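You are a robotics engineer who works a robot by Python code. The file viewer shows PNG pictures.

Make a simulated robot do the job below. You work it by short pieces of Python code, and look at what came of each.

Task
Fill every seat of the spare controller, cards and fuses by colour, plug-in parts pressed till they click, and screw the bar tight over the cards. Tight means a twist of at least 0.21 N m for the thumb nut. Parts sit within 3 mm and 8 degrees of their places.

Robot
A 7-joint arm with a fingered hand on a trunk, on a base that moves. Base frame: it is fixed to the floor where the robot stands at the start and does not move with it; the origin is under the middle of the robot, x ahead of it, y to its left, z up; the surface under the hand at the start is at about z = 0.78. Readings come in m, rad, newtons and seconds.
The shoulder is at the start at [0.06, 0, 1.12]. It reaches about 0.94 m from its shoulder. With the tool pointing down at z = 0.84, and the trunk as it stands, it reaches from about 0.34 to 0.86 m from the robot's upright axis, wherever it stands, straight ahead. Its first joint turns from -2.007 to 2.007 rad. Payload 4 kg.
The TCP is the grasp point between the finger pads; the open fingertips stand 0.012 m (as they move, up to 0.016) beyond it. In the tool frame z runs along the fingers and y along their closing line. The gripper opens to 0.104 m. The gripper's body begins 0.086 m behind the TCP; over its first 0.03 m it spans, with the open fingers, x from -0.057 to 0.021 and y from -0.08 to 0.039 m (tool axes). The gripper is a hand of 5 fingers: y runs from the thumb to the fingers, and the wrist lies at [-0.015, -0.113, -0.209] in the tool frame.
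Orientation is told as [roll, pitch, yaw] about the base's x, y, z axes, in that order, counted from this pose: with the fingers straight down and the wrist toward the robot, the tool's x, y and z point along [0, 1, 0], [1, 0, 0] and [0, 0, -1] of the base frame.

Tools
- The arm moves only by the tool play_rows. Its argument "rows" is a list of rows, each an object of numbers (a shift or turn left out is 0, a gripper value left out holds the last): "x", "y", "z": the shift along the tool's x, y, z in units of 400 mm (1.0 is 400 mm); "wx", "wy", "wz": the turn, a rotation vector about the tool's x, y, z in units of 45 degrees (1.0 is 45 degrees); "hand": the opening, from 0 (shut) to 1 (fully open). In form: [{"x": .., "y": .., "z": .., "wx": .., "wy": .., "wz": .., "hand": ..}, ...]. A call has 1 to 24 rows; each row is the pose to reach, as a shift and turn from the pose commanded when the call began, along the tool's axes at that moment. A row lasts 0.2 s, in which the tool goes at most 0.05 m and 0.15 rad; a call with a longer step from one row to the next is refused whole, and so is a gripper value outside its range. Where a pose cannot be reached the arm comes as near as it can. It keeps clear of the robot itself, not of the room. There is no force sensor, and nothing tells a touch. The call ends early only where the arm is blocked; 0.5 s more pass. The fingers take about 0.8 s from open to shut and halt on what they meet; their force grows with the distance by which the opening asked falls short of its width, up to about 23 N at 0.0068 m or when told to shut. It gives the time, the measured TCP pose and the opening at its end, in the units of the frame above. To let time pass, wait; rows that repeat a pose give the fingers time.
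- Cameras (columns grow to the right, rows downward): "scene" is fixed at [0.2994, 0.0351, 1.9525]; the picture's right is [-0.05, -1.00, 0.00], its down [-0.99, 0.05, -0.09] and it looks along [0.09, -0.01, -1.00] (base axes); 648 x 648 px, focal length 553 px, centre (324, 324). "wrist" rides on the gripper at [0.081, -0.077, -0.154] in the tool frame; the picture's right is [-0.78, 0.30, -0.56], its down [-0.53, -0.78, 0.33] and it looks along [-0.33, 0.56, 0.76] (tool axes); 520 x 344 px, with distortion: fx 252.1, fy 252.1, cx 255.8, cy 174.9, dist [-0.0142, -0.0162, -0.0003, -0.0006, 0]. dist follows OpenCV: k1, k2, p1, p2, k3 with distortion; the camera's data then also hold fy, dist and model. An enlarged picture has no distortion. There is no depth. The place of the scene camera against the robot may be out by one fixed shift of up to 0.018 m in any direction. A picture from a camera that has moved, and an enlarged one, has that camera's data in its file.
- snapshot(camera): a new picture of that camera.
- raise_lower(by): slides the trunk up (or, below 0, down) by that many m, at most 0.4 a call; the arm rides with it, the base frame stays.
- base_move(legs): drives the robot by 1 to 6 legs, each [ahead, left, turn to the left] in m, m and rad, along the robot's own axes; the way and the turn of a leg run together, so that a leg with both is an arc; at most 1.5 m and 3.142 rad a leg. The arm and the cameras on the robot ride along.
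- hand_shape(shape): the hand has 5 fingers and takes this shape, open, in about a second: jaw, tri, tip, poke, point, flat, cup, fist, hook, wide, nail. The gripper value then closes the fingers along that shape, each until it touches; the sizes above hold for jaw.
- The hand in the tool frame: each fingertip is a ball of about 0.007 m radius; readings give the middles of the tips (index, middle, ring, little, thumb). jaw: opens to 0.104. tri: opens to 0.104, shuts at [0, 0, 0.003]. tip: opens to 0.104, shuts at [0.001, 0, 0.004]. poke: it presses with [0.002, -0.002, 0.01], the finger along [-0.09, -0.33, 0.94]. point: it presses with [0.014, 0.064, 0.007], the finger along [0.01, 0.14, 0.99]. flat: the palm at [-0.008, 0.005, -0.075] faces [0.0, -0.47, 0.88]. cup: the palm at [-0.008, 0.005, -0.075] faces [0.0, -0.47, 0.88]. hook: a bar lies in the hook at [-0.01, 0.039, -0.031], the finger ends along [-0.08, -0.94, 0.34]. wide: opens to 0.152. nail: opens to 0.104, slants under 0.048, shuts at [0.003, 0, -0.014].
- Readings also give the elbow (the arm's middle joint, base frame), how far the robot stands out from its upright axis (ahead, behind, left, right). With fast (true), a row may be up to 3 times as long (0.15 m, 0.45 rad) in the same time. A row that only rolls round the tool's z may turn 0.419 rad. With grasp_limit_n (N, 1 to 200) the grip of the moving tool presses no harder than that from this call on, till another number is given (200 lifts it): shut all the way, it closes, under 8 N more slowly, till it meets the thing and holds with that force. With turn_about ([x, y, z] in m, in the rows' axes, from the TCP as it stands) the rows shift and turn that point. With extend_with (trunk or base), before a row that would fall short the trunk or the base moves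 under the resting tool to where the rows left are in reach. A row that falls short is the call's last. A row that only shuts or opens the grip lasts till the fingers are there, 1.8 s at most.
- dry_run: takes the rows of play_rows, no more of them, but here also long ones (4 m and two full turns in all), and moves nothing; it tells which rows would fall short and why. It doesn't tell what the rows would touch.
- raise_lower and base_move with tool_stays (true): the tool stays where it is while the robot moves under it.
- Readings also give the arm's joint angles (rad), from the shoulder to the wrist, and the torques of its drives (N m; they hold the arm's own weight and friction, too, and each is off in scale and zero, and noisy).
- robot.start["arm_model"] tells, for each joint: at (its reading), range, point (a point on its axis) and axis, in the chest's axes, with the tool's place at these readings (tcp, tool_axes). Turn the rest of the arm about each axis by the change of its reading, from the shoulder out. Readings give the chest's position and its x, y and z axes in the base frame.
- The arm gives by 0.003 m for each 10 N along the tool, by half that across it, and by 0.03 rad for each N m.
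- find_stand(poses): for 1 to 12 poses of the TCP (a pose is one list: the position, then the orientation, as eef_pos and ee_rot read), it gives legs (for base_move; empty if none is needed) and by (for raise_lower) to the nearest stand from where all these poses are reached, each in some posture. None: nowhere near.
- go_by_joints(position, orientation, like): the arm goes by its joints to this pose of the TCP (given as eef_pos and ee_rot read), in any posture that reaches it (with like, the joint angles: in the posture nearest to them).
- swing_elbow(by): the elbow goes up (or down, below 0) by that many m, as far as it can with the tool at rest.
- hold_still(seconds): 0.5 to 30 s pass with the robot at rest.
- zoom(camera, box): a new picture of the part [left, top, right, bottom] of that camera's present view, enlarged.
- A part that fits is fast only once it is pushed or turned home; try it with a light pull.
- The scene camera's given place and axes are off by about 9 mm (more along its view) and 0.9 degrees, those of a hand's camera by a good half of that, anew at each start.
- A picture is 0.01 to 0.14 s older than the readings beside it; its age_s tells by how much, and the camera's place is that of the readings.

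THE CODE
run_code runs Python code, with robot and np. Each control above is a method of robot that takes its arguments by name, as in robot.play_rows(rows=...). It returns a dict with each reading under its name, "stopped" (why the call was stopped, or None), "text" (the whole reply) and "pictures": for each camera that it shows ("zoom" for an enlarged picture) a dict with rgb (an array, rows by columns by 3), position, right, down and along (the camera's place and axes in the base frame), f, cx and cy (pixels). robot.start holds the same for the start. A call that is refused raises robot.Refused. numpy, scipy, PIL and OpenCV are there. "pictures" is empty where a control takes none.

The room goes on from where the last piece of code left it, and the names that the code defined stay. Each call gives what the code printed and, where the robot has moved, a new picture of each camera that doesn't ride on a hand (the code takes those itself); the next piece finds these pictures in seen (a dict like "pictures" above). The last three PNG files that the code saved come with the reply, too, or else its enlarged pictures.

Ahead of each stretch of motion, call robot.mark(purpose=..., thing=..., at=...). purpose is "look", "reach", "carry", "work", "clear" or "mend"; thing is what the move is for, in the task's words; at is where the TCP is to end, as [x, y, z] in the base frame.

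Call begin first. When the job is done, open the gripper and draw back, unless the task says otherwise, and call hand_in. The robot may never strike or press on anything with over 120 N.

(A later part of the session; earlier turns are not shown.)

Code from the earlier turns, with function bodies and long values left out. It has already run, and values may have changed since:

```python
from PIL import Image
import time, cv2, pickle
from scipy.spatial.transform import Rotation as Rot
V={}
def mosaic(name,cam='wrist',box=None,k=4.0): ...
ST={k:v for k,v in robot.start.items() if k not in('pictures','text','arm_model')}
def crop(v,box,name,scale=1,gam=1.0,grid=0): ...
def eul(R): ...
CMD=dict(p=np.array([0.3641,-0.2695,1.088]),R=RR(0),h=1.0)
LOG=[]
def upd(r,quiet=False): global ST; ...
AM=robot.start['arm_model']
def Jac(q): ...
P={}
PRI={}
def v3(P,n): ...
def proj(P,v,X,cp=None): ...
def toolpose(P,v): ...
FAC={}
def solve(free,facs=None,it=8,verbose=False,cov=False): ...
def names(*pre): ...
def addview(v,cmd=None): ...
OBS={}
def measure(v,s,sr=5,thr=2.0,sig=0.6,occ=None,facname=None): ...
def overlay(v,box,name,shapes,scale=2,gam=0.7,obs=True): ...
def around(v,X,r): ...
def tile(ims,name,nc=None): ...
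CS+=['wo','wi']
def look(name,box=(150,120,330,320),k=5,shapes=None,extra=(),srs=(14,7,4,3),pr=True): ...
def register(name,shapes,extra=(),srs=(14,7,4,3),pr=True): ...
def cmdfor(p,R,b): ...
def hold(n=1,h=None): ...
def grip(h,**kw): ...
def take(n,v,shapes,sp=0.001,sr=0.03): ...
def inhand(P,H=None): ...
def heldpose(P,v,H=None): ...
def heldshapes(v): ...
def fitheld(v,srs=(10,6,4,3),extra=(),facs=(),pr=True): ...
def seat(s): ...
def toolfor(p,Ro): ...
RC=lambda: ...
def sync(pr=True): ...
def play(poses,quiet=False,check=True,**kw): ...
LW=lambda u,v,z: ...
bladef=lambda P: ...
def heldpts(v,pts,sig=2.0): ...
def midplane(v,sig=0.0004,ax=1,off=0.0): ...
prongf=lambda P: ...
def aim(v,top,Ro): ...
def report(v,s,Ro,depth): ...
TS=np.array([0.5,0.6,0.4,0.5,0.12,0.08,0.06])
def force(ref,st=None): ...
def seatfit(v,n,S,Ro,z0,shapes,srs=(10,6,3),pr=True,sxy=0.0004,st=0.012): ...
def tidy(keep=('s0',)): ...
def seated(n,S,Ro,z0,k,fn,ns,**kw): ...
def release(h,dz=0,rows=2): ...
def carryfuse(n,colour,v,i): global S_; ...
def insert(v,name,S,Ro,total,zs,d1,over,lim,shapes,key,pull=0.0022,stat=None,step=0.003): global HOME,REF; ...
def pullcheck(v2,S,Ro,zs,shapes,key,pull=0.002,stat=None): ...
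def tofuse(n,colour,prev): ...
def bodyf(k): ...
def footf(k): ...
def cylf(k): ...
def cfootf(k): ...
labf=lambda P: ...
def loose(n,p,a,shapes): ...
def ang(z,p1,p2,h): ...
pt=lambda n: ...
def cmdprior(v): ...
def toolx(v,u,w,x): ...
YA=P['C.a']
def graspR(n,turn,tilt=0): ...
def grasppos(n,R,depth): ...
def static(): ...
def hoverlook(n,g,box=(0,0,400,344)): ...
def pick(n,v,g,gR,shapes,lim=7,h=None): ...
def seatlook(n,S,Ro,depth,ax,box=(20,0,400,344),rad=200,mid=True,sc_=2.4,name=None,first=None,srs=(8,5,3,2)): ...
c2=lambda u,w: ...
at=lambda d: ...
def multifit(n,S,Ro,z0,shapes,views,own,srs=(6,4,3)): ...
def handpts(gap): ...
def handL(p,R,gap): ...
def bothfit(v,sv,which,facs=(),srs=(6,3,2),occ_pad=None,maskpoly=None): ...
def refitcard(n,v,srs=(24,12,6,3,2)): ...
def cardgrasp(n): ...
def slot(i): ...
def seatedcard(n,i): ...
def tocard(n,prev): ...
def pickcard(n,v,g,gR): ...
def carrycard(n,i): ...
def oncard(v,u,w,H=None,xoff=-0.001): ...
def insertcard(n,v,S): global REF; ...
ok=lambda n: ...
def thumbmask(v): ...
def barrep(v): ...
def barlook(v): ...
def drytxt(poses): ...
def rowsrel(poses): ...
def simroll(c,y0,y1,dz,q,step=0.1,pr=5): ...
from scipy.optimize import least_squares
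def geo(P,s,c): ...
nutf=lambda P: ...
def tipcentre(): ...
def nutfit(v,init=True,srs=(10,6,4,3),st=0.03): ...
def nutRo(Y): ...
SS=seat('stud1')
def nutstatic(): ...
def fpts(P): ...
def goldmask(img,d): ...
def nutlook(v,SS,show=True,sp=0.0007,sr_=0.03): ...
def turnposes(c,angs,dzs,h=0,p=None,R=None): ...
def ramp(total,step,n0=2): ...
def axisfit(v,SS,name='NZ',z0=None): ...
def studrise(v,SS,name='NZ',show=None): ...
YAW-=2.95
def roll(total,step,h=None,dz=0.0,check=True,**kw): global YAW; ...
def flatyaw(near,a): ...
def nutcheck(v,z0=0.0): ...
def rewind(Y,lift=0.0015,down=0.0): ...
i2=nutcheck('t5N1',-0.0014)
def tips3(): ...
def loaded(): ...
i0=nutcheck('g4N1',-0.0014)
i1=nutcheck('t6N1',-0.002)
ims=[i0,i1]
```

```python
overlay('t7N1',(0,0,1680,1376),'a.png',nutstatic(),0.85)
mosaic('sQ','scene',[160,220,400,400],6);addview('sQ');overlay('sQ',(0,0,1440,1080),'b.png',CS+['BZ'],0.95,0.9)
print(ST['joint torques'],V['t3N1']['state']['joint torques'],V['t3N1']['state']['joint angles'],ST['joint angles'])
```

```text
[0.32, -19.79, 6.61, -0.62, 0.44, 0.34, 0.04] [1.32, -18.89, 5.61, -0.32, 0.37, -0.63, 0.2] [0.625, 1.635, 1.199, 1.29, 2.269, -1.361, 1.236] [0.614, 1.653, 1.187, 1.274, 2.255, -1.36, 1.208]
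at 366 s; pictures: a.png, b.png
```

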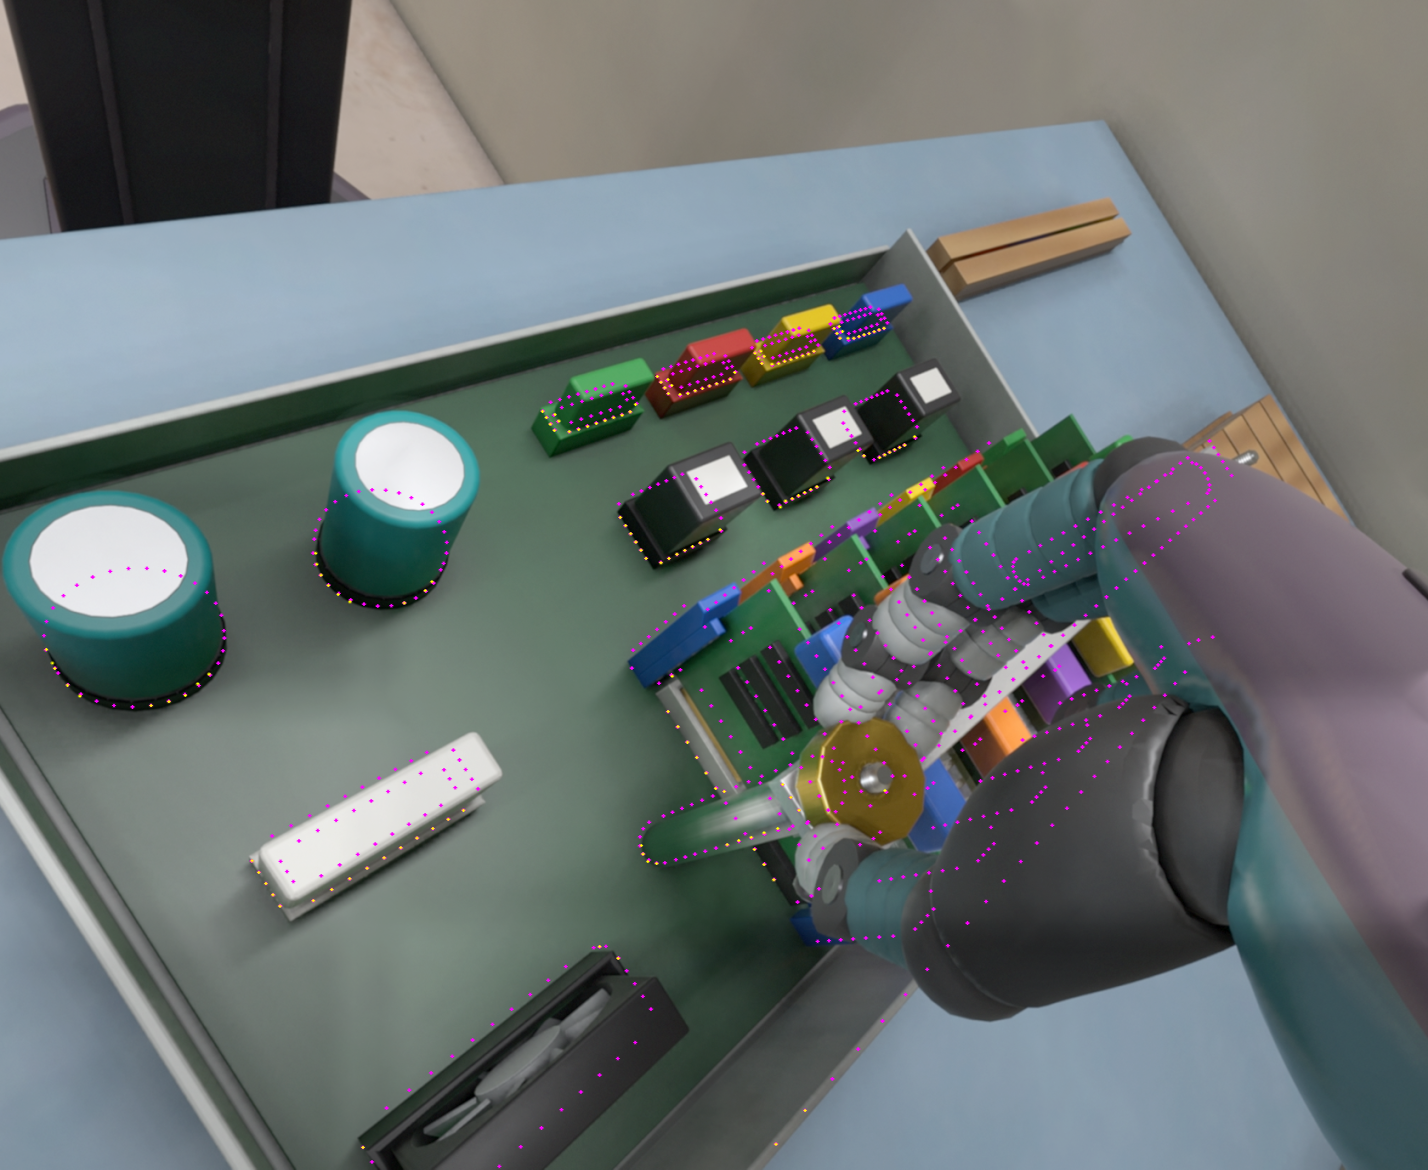

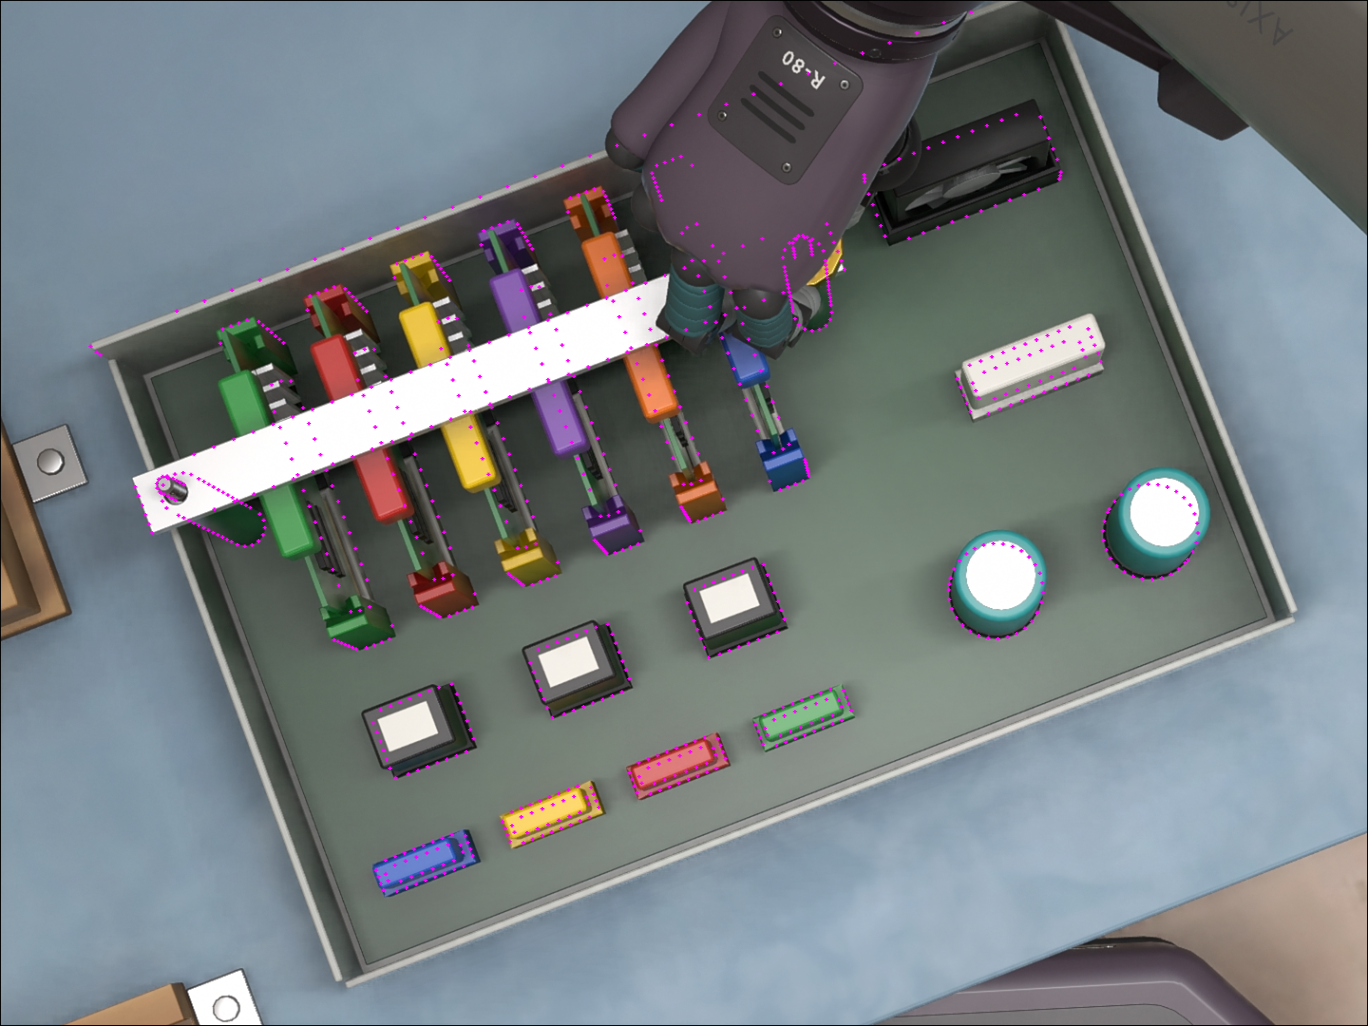

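```python
def inl(v):
    r=np.concatenate([FAC[k][0](P)*OBS[k][3] for k in FAC if k.startswith('e:'+v+':') and k in OBS]);return np.sum(np.abs(r)<0.8)
def multireg(v,shapes,n=5,good=None):
    ks=names(v+'.');best=(inl(v),{k:P[k] for k in ks});rng=np.random.default_rng(0);p0_={k:(PRI[k][0] if k in PRI else P[k]) for k in ks}
    for i in range(n):
        if good and best[0]>=good: break
        for k in ks: P[k]=best[1][k]+rng.normal()*(0.0015 if '.t' in k else 0.005)
        register(v,shapes,srs=(20,10,5,3),pr=False);c=inl(v)
        if c>best[0]: best=(c,{k:P[k] for k in ks})
    P.update(best[1]);register(v,shapes,srs=(4,3));return best[0]
print(inl('t3N1'),inl('t7N1'),multireg('t7N1',nutstatic(),6))
axisfit('t7N1',SS,z0=-0.0025);studrise('t7N1',SS,show='b.png')
p_,R_=toolpose(P,'t7N1');print('nut in tool',(R_.T@(v3(P,'NZ.p')-p_)*1000).round(2),'nut-hand %.3f'%((P['NZ.a']+np.pi/12-eul(R_)[2]+np.pi/12)%(np.pi/6)-np.pi/12))
```

```text
t7N1 n 204 med|r| 0.35 in 0.88 true-cmd mm [-1.1  -0.13 -0.07] mrad [-3.4  6.  -1.8] sd [0.15 0.17 0.09]
178 108 174
axisfit sc 28.5 n 44 top-stud [ 0.3  -0.03 -1.85] turn 0.265 tilt -0.029 -0.007
stud tip over nut top 3.45 mm (score 34.3)
nut in tool [-1.29 -0.79 -1.46] nut-hand 0.214
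at 366 s; pictures: b.png
```

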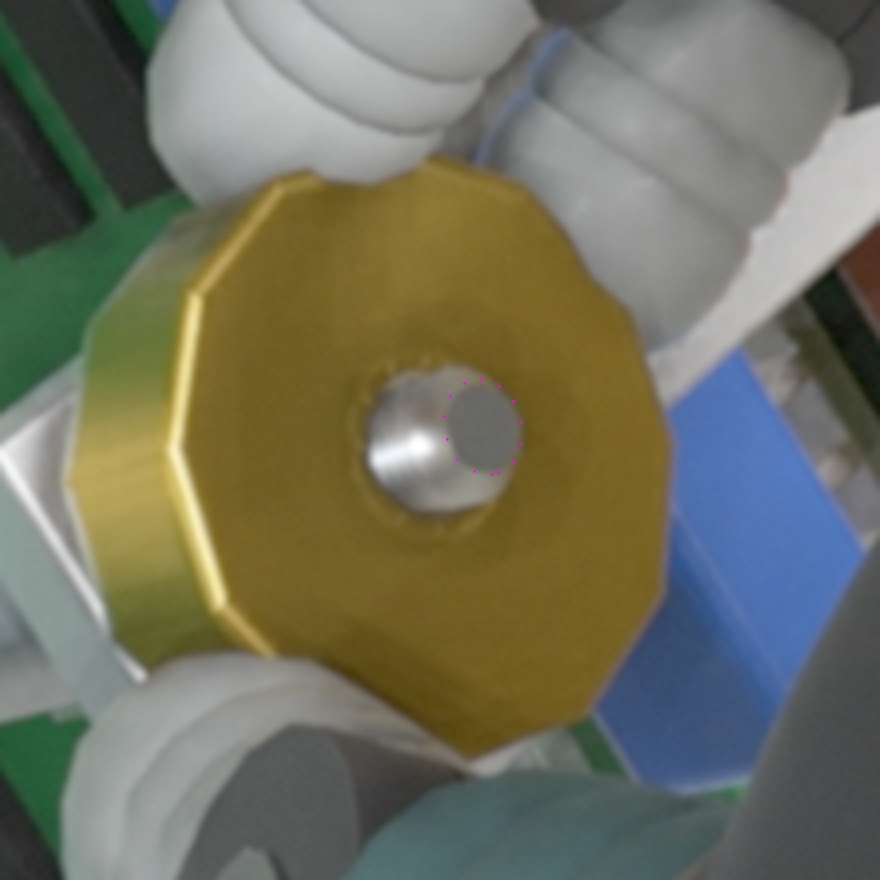

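```python
print(len(LOG),type(LOG[-1]),LOG[-1] if not isinstance(LOG[-1],dict) else list(LOG[-1].keys()),TS)
```

```text
204 <class 'dict'> ['st', 'p', 'R', 'h'] [0.5  0.6  0.4  0.5  0.12 0.08 0.06]
at 366 s; pictures: none, as the robot has not moved
```

```python
def links(q):
    pts=np.array(AM['point']);ax=np.array(AM['axis']);q0=np.array(AM['at']);R=np.eye(3);t=np.zeros(3);PP=[];AA=[];RRs=[]
    for i in range(7):
        a=ax[i]/np.linalg.norm(ax[i]);PP.append(R@pts[i]+t);AA.append(R@a)
        Ri=Rot.from_rotvec(a*(q[i]-q0[i])).as_matrix();t=R@(pts[i]-Ri@pts[i])+t;R=R@Ri;RRs.append(R)
    return np.array(PP),np.array(AA),RRs
def greg(q):
    PP,AA,RRs=links(q);Y=np.zeros((7,28));ez=np.array([0,0,9.81])
    for i in range(7):
        for j in range(i,7):
            Y[i,4*j]=AA[i]@np.cross(PP[j]-PP[i],ez)
            for k in range(3): Y[i,4*j+1+k]=AA[i]@np.cross(RRs[j][:,k],ez)
    return Y
Q_=np.array([l['st']['joint angles'] for l in LOG]);T_=np.array([l['st']['joint torques'] for l in LOG])
YY=np.array([greg(q) for q in Q_]);D_=np.tanh(np.diff(Q_,axis=0,prepend=Q_[:1])/0.01)
free=np.array([l['h'] is not None and l['h']>0.05 for l in LOG]);print(free.sum())
def gres(x,idx):
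    return (((YY[idx]@x[:28])*(1+x[28:35])+x[35:42]+D_[idx]*x[42:49]-T_[idx])/TS)
def gfit():
    idx=np.arange(len(Q_));w=np.where(free,1,0.4)[:,None]
    s=least_squares(lambda x:np.r_[(gres(x,idx)*w).ravel(),x[:28]/5,x[28:35]/0.05,x[35:42]/(3*TS),x[42:49]/(2*TS)],np.zeros(49),loss='soft_l1');return s.x
GM=gfit();rs=gres(GM,np.arange(len(Q_)))*TS
print('scale',GM[28:35].round(3),'zero',GM[35:42].round(3),'fric',GM[42:].round(3));print('sd free',rs[free].std(0).round(3))
def wrench(l,pv=None,fr=1.0):
    "load on the hand (base axes) at the TCP"
    q=np.array(l['joint angles']);d=np.zeros(7) if pv is None else np.tanh((q-pv['joint angles'])/0.01)
    e=(np.array(l['joint torques'])-(greg(q)@GM[:28])*(1+GM[28:35])-GM[35:42]-fr*d*GM[42:])/(1+GM[28:35])
    sg=rs[free].std(0);A_=-Jac(q).T/sg[:,None];reg=np.diag([1/10]*3+[1/0.1,1/0.1,1/2]);C=np.linalg.inv(A_.T@A_+reg@reg)
    return C@(A_.T@(e/sg)),np.sqrt(np.diag(C))
for i in range(len(LOG)-24,len(LOG)):
    w,s=wrench(LOG[i]['st'],LOG[i-1]['st']);print(LOG[i]['st']['time'],LOG[i]['h'],LOG[i]['st']['ee_rot'][2],w.round(2),s[5].round(3))
```

```text
69
scale [-0.     0.041 -0.018  0.004 -0.016 -0.006  0.   ] zero [-0.095 -0.26  -0.054 -0.04   0.035 -0.008  0.047] fric [ 0.009  0.454  0.115  0.089 -0.003 -0.001  0.007]
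sd free [0.344 0.465 0.212 0.367 0.072 0.124 0.037]
295.6 0.0 0.589 [-0.17 -0.1  -0.03  0.01  0.02  0.02] 0.069
300.3 0.0 2.031 [-0.01  0.72 -1.8  -0.06  0.02 -0.05] 0.063
301.5 0.0 2.053 [-0.08  0.34 -0.46 -0.    0.03 -0.03] 0.065
302.7 0 2.053 [ 0.07  1.04 -0.73  0.03 -0.   -0.03] 0.065
303.7 0 2.053 [-0.26  0.52  0.12  0.02 -0.02  0.04] 0.065
304.3 0 2.053 [ 0.44  1.25 -0.57  0.04 -0.    0.01] 0.065
305.0 0 2.051 [-0.16  1.43  6.69  0.01 -0.02 -0.06] 0.065
310.0 0 -1.042 [ 1.52 -0.21  2.72  0.03 -0.02  0.1 ] 0.065
315.0 0 2.286 [-0.43  1.48  1.65 -0.04  0.01  0.01] 0.067
316.2 0.45 2.284 [ 0.   -0.34  0.66  0.02  0.03  0.03] 0.066
321.2 0.45 2.7 [ 0.24 -0.65  1.21  0.   -0.02  0.01] 0.06
323.2 0.0 2.696 [-0.23  0.62 -1.9   0.03  0.01  0.  ] 0.06
327.3 0.0 -0.699 [ 0.53 -1.38 -1.66  0.06 -0.02  0.13] 0.067
331.1 0.0 2.383 [ 0.69  2.61  0.36 -0.01  0.02  0.09] 0.066
332.6 0.45 2.387 [-0.11 -0.01 -0.48  0.    0.    0.02] 0.065
337.8 0.45 3.042 [ 0.15  0.06  0.76 -0.03 -0.    0.02] 0.059
339.4 0.0 3.038 [-0.99 -0.66 -1.3   0.02  0.01 -0.04] 0.059
343.8 0.0 -0.27 [ 4.46  4.39 -0.85  0.08 -0.02  0.14] 0.067
348.0 0.0 2.623 [-1.3  -1.31  0.33 -0.01  0.01  0.07] 0.064
349.7 0.45 2.623 [-0.43  0.12 -0.69  0.    0.    0.01] 0.064
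354.6 0.45 2.828 [ 0.47 -0.18  0.89  0.04 -0.02 -0.04] 0.06
357.0 0.0 2.822 [-0.14  2.51  1.4  -0.04 -0.   -0.04] 0.06
361.3 0.0 -0.474 [ 3.31  2.94 -0.84  0.07 -0.01  0.09] 0.067
365.6 0.0 2.408 [-2.6   0.15  0.82  0.    0.03  0.08] 0.065
at 366 s; pictures: none, as the robot has not moved
```

```python
def W(): 
    w,s=wrench(LOG[-1]['st'],LOG[-2]['st']);print('wrench',w.round(2),'shear %.1f'%(loaded()*1000),tips3().round(4).tolist());return w
def nutcheck(v,z0=0.0):
    look(v,(0,0,420,344),4,nutstatic(),pr=False);multireg(v,nutstatic(),3);axisfit(v,SS,z0=z0);studrise(v,SS)
    p_,R_=toolpose(P,v);print('nut in tool',(R_.T@(v3(P,'NZ.p')-p_)*1000).round(2),'yaw %.2f'%YAW,'nut-hand %.3f'%((P['NZ.a']+np.pi/12-eul(R_)[2]+np.pi/12)%(np.pi/6)-np.pi/12))
    tidy();return crop(v,around(v,v3(P,'NZ.p'),150),None,1.9,0.6)
rewind(flatyaw(2.9,P['NZ.a']),down=0.0)
grip(0.0,grasp_limit_n=10);W();ims=[nutcheck('g5N1',-0.0024)]
for i,d in enumerate((1.83,1.31,1.31,1.31)):
    roll(-d,0.2,0.0,dz=-d/6283);w=W()
    if w[5]>0.16 or abs(loaded())>0.003: break
ims.append(nutcheck('t8N1',-0.003));tile(ims,'b.png',2)
```

```text
t 367.4 pos [0.5096, 0.0657, 0.9167] rot [0.004, 0.001, 2.406] err mm [-0.3  0.6  0. ] mrad [-4.  2. -3.] gap 0.0467 stopped None tq [-0.12, -19.26, 6.39, 0.14, 0.76, -0.34, 0.08]
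Traceback (most recent call last):
  File "code165", line 8, in <module>
    rewind(flatyaw(2.9,P['NZ.a']),down=0.0)
    ~~~~~~^^^^^^^^^^^^^^^^^^^^^^^^^^^^^^^^^
  File "code159", line 4, in rewind
    roll(Y-YAW,0.33,0.45,dz=-lift-down)
    ~~~~^^^^^^^^^^^^^^^^^^^^^^^^^^^^^^^
  File "code157", line 7, in roll
    t=robot.dry_run(rows=[dict(wz=float(-x/(np.pi/4))) for x in np.linspace(0,total,21)[1:]])['text']
      ~~~~~~~~~~~~~^^^^^^^^^^^^^^^^^^^^^^^^^^^^^^^^^^^^^^^^^^^^^^^^^^^^^^^^^^^^^^^^^^^^^^^^^^
Refused: -8.93731630444556 is not a number from -8.88889 to 8.88889
at 367 s; pictures: scene
```

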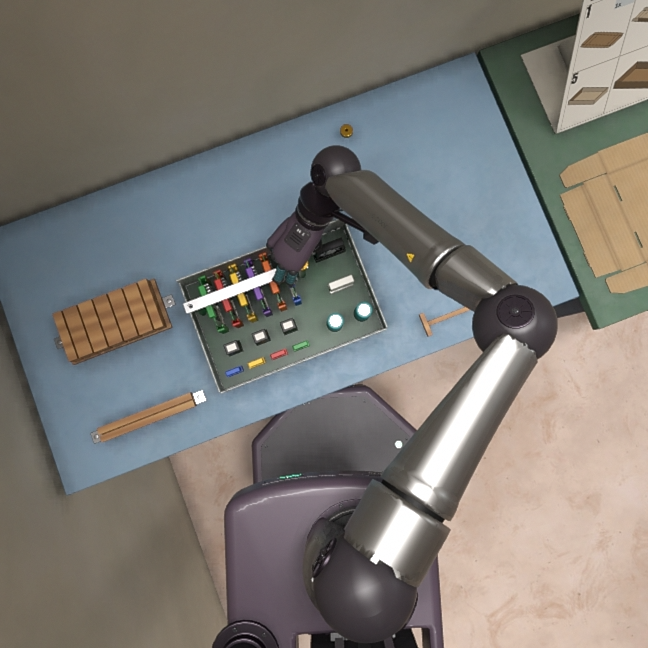

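```python
roll(flatyaw(2.65,P['NZ.a'])-YAW,0.33,0.45,dz=-0.0015)
grip(0.0,grasp_limit_n=10);W();ims=[nutcheck('g5N1',-0.0024)]
for i,d in enumerate((1.83,1.31,1.31,1.31)):
    roll(-d,0.2,0.0,dz=-d/6283);w=W()
    if w[5]>0.16 or abs(loaded())>0.003: break
ims.append(nutcheck('t8N1',-0.003));tile(ims,'b.png',2)
```

```text
t 372.8 pos [0.5096, 0.0649, 0.9143] rot [0.002, 0.002, 2.622] err mm [-0.3 -0.2 -0.9] mrad [-3. -1.  1.] gap 0.0467 stopped None tq [-0.08, -21.01, 4.67, -2.34, 0.68, 0.54, 0.13]
t 374.4 pos [0.5095, 0.0652, 0.9142] rot [0.002, 0.002, 2.62] err mm [-0.4  0.1 -1. ] mrad [-3. -1. -1.] gap 0.0187 stopped None tq [-0.59, -20.2, 5.1, -2.19, 0.78, 0.42, 0.06]
tips [0.0088, 0.0149, 0.0039] [-0.0083, 0.016, 0.0025] [0.001, -0.0191, 0.0028]
wrench [-0.02 -1.33  0.21  0.02  0.01  0.01] shear -0.7 [[0.0088, 0.0149, 0.0039], [-0.0083, 0.016, 0.0025], [0.001, -0.0191, 0.0028]]
g5N1 n 198 med|r| 0.32 in 0.85 true-cmd mm [-0.81 -0.33 -0.91] mrad [-3.1  0.8 -0.7] sd [0.15 0.16 0.09]
axisfit sc 31.9 n 49 top-stud [ 0.57 -0.03 -1.4 ] turn 0.295 tilt -0.029 -0.008
stud tip over nut top 3.30 mm (score 24.0)
nut in tool [-0.95 -0.92 -2.75] yaw 2.62 nut-hand 0.030
t 377.2 pos [0.5055, 0.0703, 0.9137] rot [0.005, 0.001, 0.796] err mm [-4.4  5.2 -1.2] mrad [3. 4. 5.] gap 0.0171 stopped None tq [4.01, -22.6, 3.42, -7.36, -0.23, -2.98, -0.16]
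wrench [-8.08  8.12 -3.55  0.03  0.02  0.2 ] shear -7.8 [[0.0077, 0.0085, 0.0033], [-0.0085, 0.0184, 0.0043], [0.0074, -0.0118, 0.0024]]
t8N1 n 285 med|r| 0.39 in 0.82 true-cmd mm [-5.05  5.81 -0.77] mrad [5.3 3.8 4.7] sd [0.09 0.12 0.04]
axisfit sc 16.4 n 23 top-stud [-0.11  0.04 -2.97] turn 0.464 tilt -0.0 -0.009
stud tip over nut top -0.85 mm (score 36.9)
nut in tool [-7.38  0.11 -1.37] yaw 0.79 nut-hand -0.070
at 377 s; pictures: scene, b.png
```

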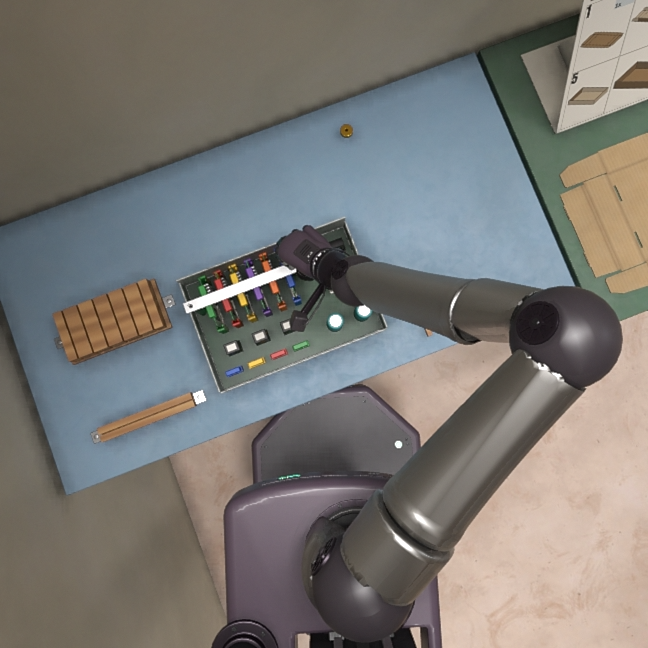

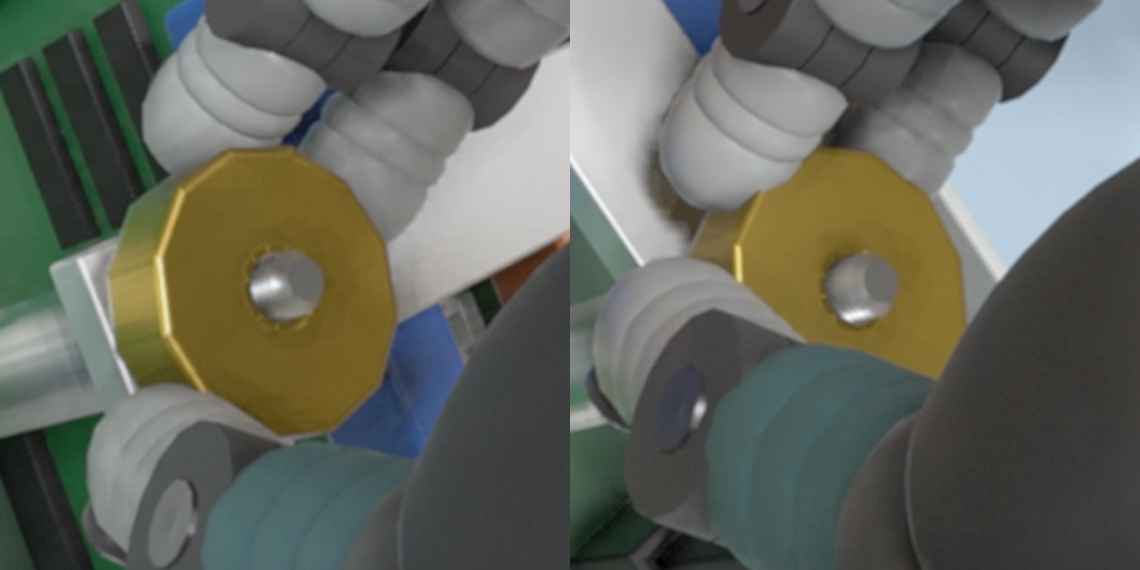

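```python
robot.mark(purpose='work',thing='thumb nut',at=CMD['p'].tolist())
play([(CMD['p']+[0,0,0.0004],CMD['R'].copy(),0.42),(CMD['p']+[0,0,0.0008],CMD['R'].copy(),0.42)],check=False);W()
i0=nutcheck('o1N1',-0.003);Image.fromarray(i0).save('b.png');overlay('o1N1',around('o1N1',SS,300),'a.png',['NZ','BZ'],1.7,0.6)
```

```text
t 378.9 pos [0.5105, 0.0654, 0.9166] rot [-0.004, -0.001, 0.791] err mm [0.6 0.3 0.9] mrad [-2. -4. -0.] gap 0.0443 stopped None tq [-0.03, -16.34, 4.82, -1.11, -0.09, -0.13, 0.07]
wrench [-0.2  -0.33  0.02 -0.01  0.01 -0.02] shear -0.7 [[0.0081, 0.03, 0.0045], [-0.0092, 0.0293, 0.0036], [0.0001, -0.0303, 0.0032]]
o1N1 n 267 med|r| 0.38 in 0.85 true-cmd mm [ 0.12  0.3  -0.09] mrad [-0.1 -3.1  0.5] sd [0.09 0.11 0.04]
axisfit sc 38.1 n 58 top-stud [-0.05 -0.68 -1.83] turn 0.442 tilt 0.004 -0.012
stud tip over nut top 3.90 mm (score 17.4)
nut in tool [ 0.44 -0.23 -0.98] yaw 0.79 nut-hand -0.088
at 379 s; pictures: scene, b.png, a.png
```

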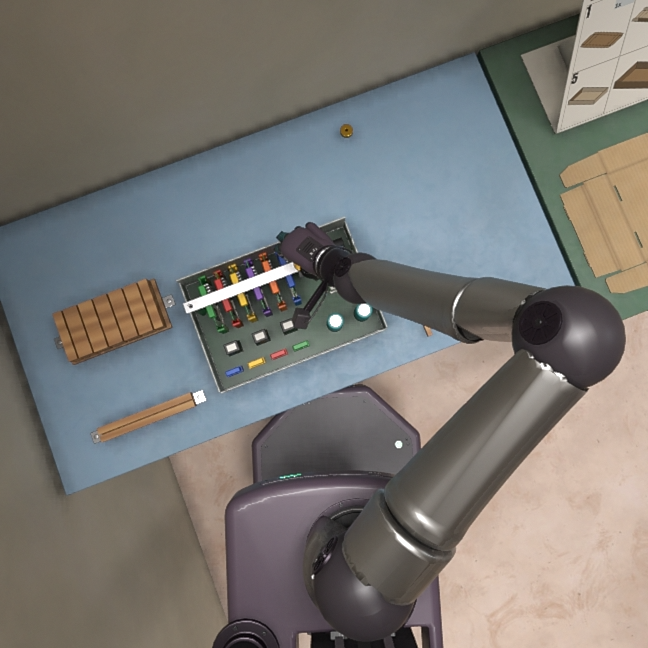

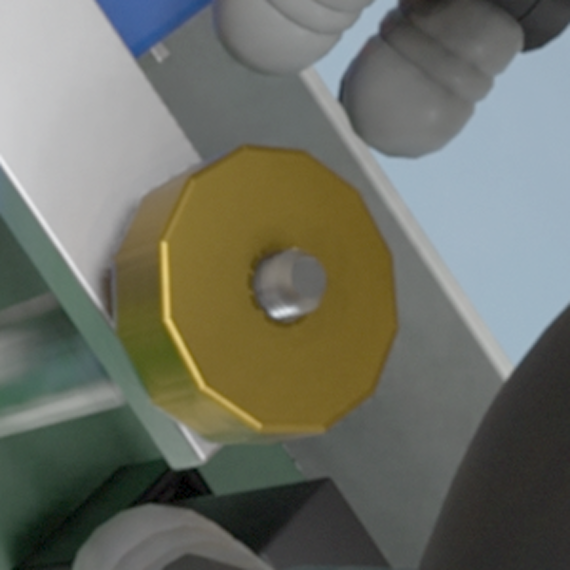

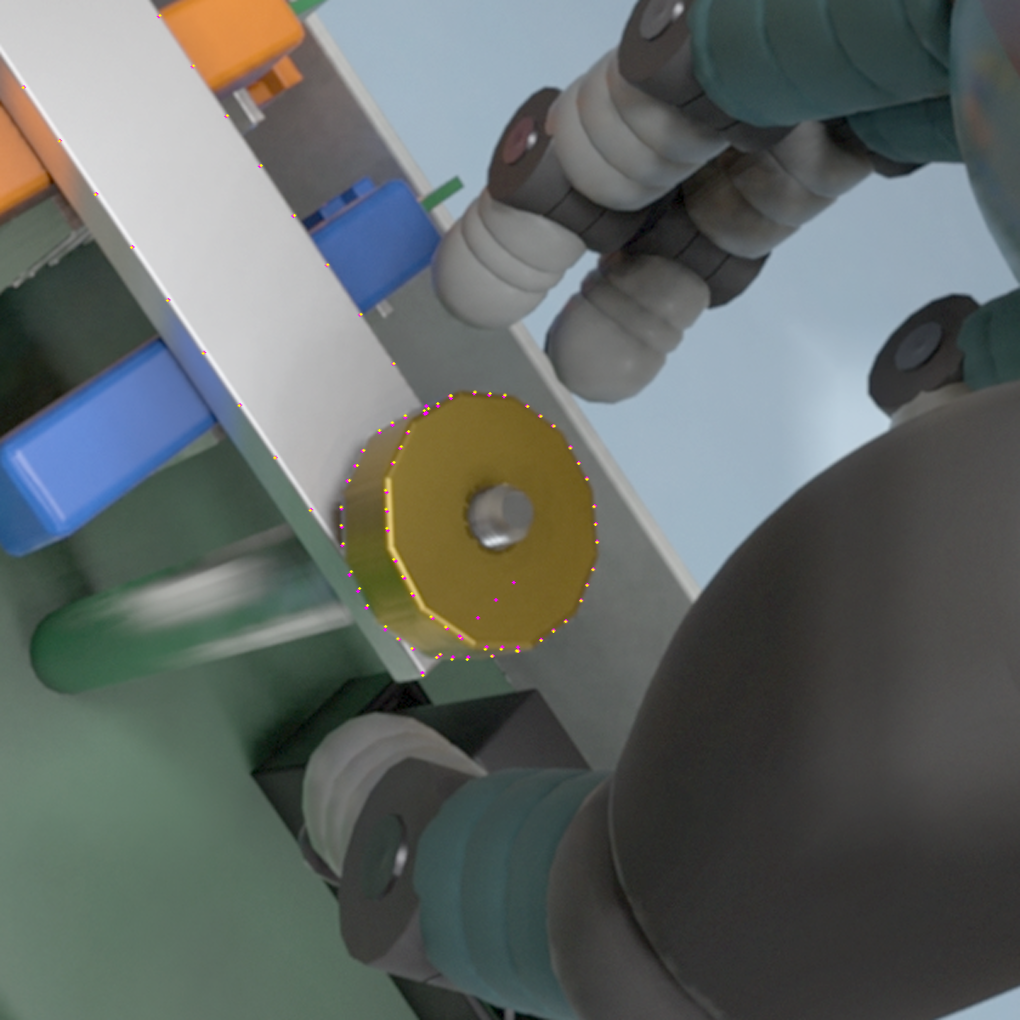

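```python
def nuttrack(v):
    "refit the nut's turn, starting from the last fit"
    look(v,(0,0,420,344),4,nutstatic(),pr=False);multireg(v,nutstatic(),2,good=150)
    mk=V[v]['mask'];V[v]['mask']=goldmask(V[v]['rgb'],5)|thumbmask(v);PRI['NZ.a']=(P['NZ.a'],0.3);best=None;a00=P['NZ.a'];keep={x:P[x] for x in names('NZ.')}
    for da in(0,-0.08,-0.16):
        P.update(keep);P['NZ.a']=a00+da
        for sr in(8,5,3):
            n=measure(v,'NZ',sr,occ=[]);k='e:%s:NZ'%v;solve(names('NZ.'),[k],it=4)
        r=FAC[k][0](P)*OBS[k][3];sc=np.sum(np.exp(-r**2/2/0.7**2));FAC.pop(k)
        if best is None or sc>best[0]: best=(sc,{x:P[x] for x in names('NZ.')})
    P.update(best[1]);V[v]['mask']=mk;p_,R_=toolpose(P,v)
    print('nut turn %.3f (%.3f) sc %.0f'%(P['NZ.a'],P['NZ.a']-a00,best[0]),'in tool',(R_.T@(v3(P,'NZ.p')-p_)*1000).round(2),'hand yaw %.3f'%eul(R_)[2]);tidy()
    return crop(v,around(v,v3(P,'NZ.p'),150),None,1.9,0.6)
def Wn(c):
    w=W();d=np.array(ST['eef_pos'])-c;M=w[5]+d[0]*w[1]-d[1]*w[0];print('twist about stud %.2f'%M);return M
grip(0.0,grasp_limit_n=200);Wn(SS);ims=[nuttrack('k0N1')]
for i in range(2):
    roll(-0.1,0.06,0.0,check=False);M=Wn(SS);ims.append(nuttrack('k%dN1'%(i+1)))
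    if M>0.36 or abs(loaded())>0.005: break
tile(ims,'b.png',3)
```

```text
t 380.9 pos [0.5087, 0.0649, 0.9156] rot [-0.004, -0.001, 0.791] err mm [-1.2 -0.2 -0.1] mrad [-2. -4. -0.] gap 0.0175 stopped None tq [1.08, -16.7, 4.12, -0.72, -0.02, -0.18, 0.02]
tips [0.0077, 0.0149, 0.0036] [-0.0091, 0.017, 0.0039] [0.0007, -0.0177, 0.0016]
wrench [ 1.59  2.2  -2.07  0.    0.02 -0.  ] shear -1.4 [[0.0077, 0.0149, 0.0036], [-0.0091, 0.017, 0.0039], [0.0007, -0.0177, 0.0016]]
twist about stud -0.00
k0N1 n 268 med|r| 0.38 in 0.85 true-cmd mm [-0.5   0.65  0.15] mrad [ 1.  -3.8  0.9] sd [0.09 0.12 0.04]
nut turn 0.426 (-0.016) sc 22 in tool [-0.56  0.42  0.13] hand yaw 0.792
t 382.0 pos [0.5082, 0.0641, 0.9149] rot [0.0, -0.004, 0.698] err mm [-1.7 -1.  -0.8] mrad [ 3. -3.  7.] gap 0.0172 stopped None tq [1.69, -17.02, 3.01, -1.91, 0.02, -0.85, 0.01]
wrench [-0.36  3.61  0.17  0.02  0.01  0.12] shear 1.2 [[0.0095, 0.0136, 0.004], [-0.0091, 0.017, 0.0039], [-0.001, -0.0175, 0.0016]]
twist about stud 0.11
k1N1 n 266 med|r| 0.40 in 0.81 true-cmd mm [-0.71  1.46  0.07] mrad [ 4.7 -2.8  9.4] sd [0.09 0.14 0.04]
nut turn 0.439 (0.013) sc 23 in tool [-1.21  0.05  0.01] hand yaw 0.701
t 383.2 pos [0.508, 0.0643, 0.9148] rot [0.002, 0.003, 0.598] err mm [-1.9 -0.8 -0.9] mrad [-0.  4.  7.] gap 0.017 stopped None tq [1.71, -16.51, 2.53, -1.44, 0.1, -0.72, 0.07]
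wrench [ 0.44  3.44  0.99  0.01 -0.    0.18] shear 2.4 [[0.0104, 0.0137, 0.004], [-0.0091, 0.017, 0.0039], [-0.0018, -0.0164, 0.0026]]
twist about stud 0.17
k2N1 n 241 med|r| 0.42 in 0.85 true-cmd mm [-0.96  1.66  0.22] mrad [1.7 1.  6.7] sd [0.09 0.16 0.04]
nut turn 0.457 (0.019) sc 23 in tool [-1.26  0.18 -0.17] hand yaw 0.598
at 383 s; pictures: scene, b.png
```

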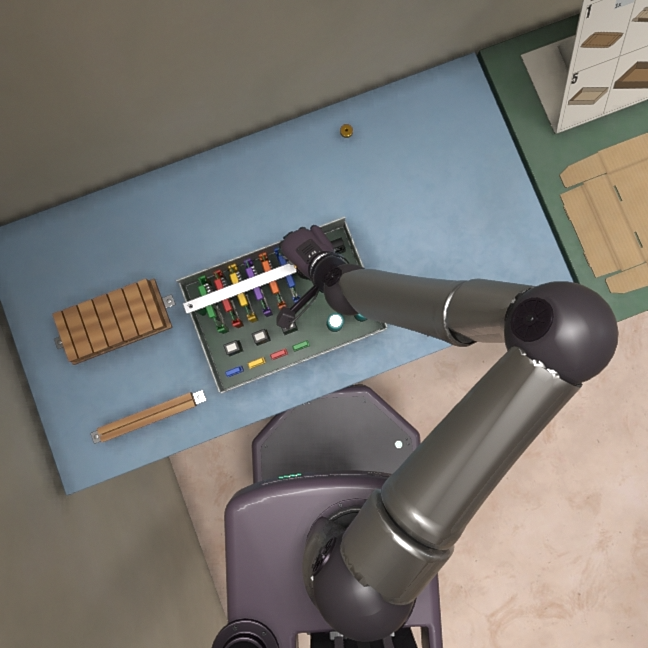

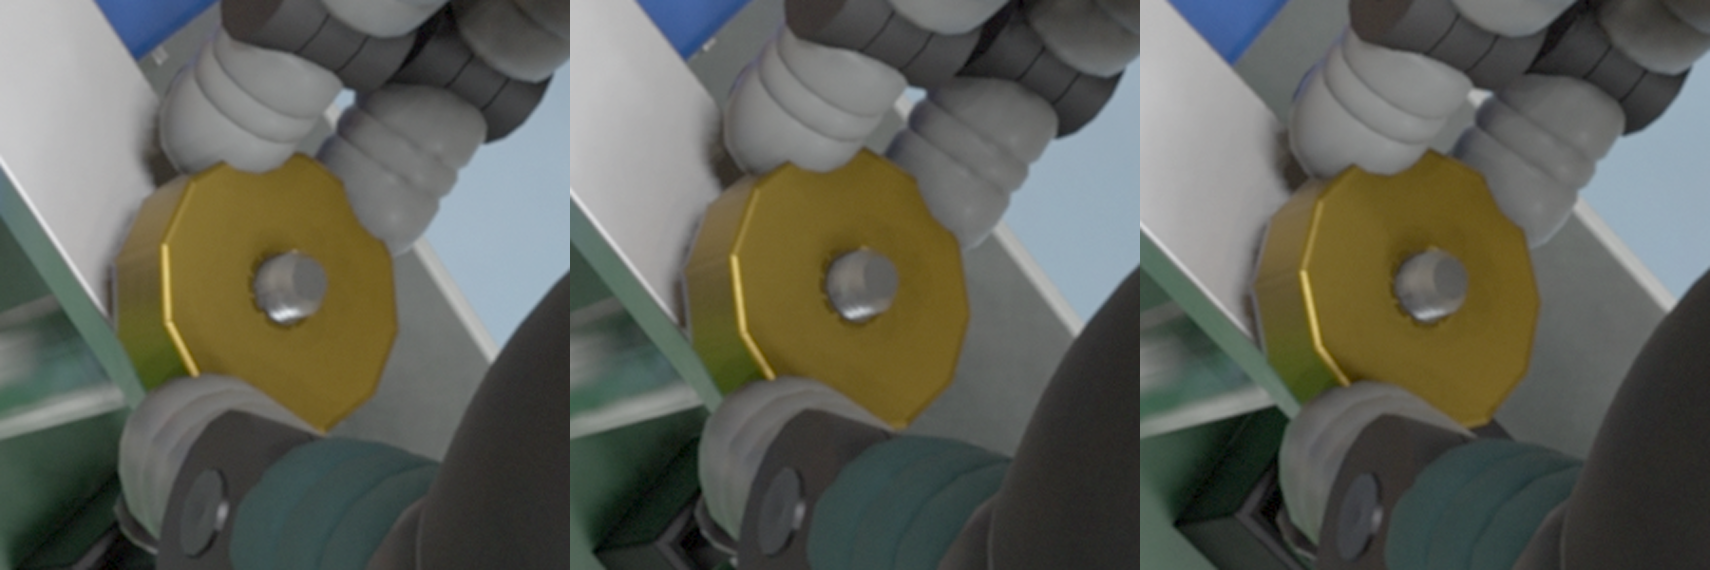

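```python
ims=[]
for i in range(3):
    roll(-0.1,0.06,0.0,check=False);M=Wn(SS);ims.append(nuttrack('k%dN1'%(i+3)))
    if M>0.34 or np.linalg.norm(np.array(ST['eef_pos'])[:2]-CMD['p'][:2])>0.005: break
tile(ims,'b.png',3)
```

```text
t 384.5 pos [0.5097, 0.0671, 0.9158] rot [0.001, 0.003, 0.499] err mm [-0.2  2.   0.1] mrad [-1.  3.  8.] gap 0.017 stopped None tq [1.67, -17.25, 3.88, -1.91, -0.13, -1.11, 0.15]
wrench [-0.91  2.69 -1.87  0.01  0.03  0.22] shear 2.0 [[0.0096, 0.0132, 0.0041], [-0.0091, 0.017, 0.0039], [-0.0018, -0.0164, 0.0026]]
twist about stud 0.22
k3N1 n 219 med|r| 0.38 in 0.87 true-cmd mm [-1.08  2.13  0.56] mrad [-0.8 -0.6  6. ] sd [0.1  0.17 0.05]
nut turn 0.470 (0.012) sc 25 in tool [-1.58  0.19 -0.  ] hand yaw 0.497
t 385.7 pos [0.5095, 0.0675, 0.916] rot [-0.003, 0.001, 0.402] err mm [-0.4  2.4  0.3] mrad [-3. -0. 11.] gap 0.0163 stopped None tq [1.94, -17.7, 3.33, -2.61, 0.06, -1.65, 0.17]
wrench [-1.32  4.3  -2.15  0.09 -0.    0.39] shear 0.5 [[0.0096, 0.0132, 0.0041], [-0.01, 0.0164, 0.0041], [-0.0007, -0.0176, 0.0019]]
twist about stud 0.39
k4N1 n 229 med|r| 0.40 in 0.84 true-cmd mm [-1.32  2.51  0.79] mrad [-2.1 -4.3 11.7] sd [0.09 0.16 0.04]
nut turn 0.441 (-0.029) sc 23 in tool [-1.99  0.38  0.28] hand yaw 0.403
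at 386 s; pictures: scene, b.png
```

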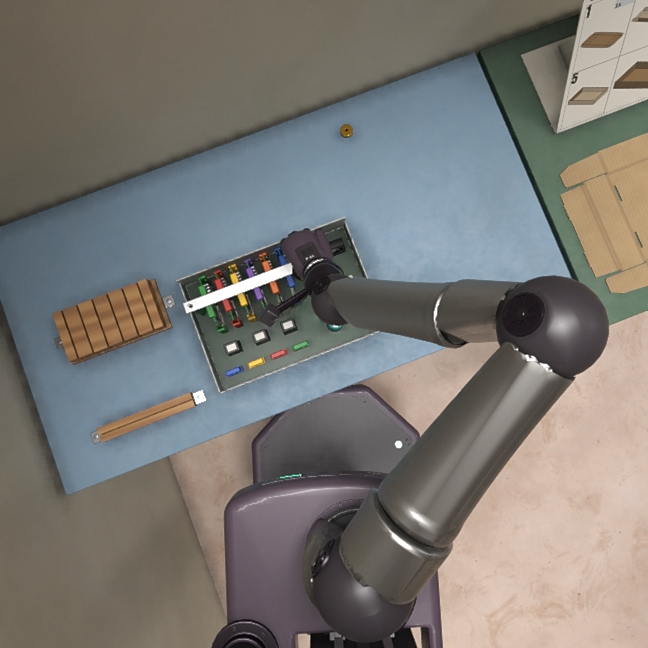

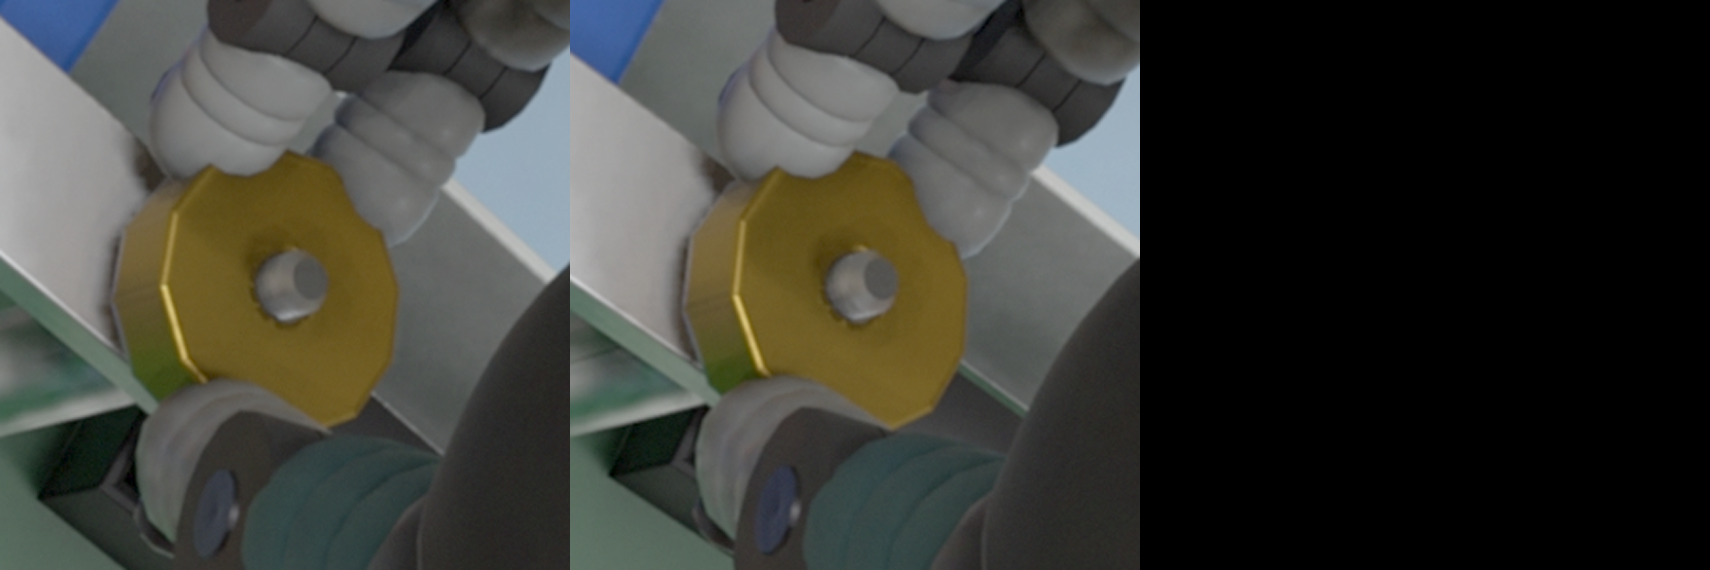

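```python
pv=LOG[-2]['st'];ws=[wrench(LOG[-1]['st'],pv)[0]]
for i in range(2):
    r=robot.hold_still(seconds=0.5);upd(r,True);ws.append(wrench(ST,pv)[0])
print(np.round(ws,2),np.mean(ws,0).round(2))
def topimg(v,z,res=0.00005,r=0.016):
    xs=np.arange(-r,r,res);X,Y=np.meshgrid(xs,-xs);pts=np.c_[X.ravel(),Y.ravel(),0*X.ravel()]@RC().T+np.r_[SS[:2],z]
    uv=proj(P,v,pts).reshape(len(xs),len(xs),2).astype(np.float32)-0.5
    return (255*(cv2.remap(V[v]['rgb'],uv[...,0],uv[...,1],cv2.INTER_CUBIC)/255.)**0.6).astype(np.uint8)
ims=[topimg(v_,0.9160) for v_ in('o1N1','k0N1','k1N1','k2N1','k3N1','k4N1')]
for im in ims:
    for a_ in (np.arange(12)*np.pi/6+0.442-np.pi/2-(YA-np.pi/2)):
        cv2.line(im,(int(320+230*np.cos(a_)),int(320-230*np.sin(a_))),(int(320+310*np.cos(a_)),int(320-310*np.sin(a_))),(255,0,255),1)
tile([cv2.resize(x,None,fx=0.85,fy=0.85,interpolation=cv2.INTER_AREA) for x in ims],'b.png',3)
```

```text
[[-1.32  4.3  -2.15  0.09 -0.    0.39]
 [-1.19  5.23 -2.26  0.   -0.02  0.32]
 [-0.88  5.27 -2.4  -0.   -0.02  0.32]] [-1.13  4.93 -2.27  0.03 -0.02  0.35]
at 387 s; pictures: scene, b.png
```

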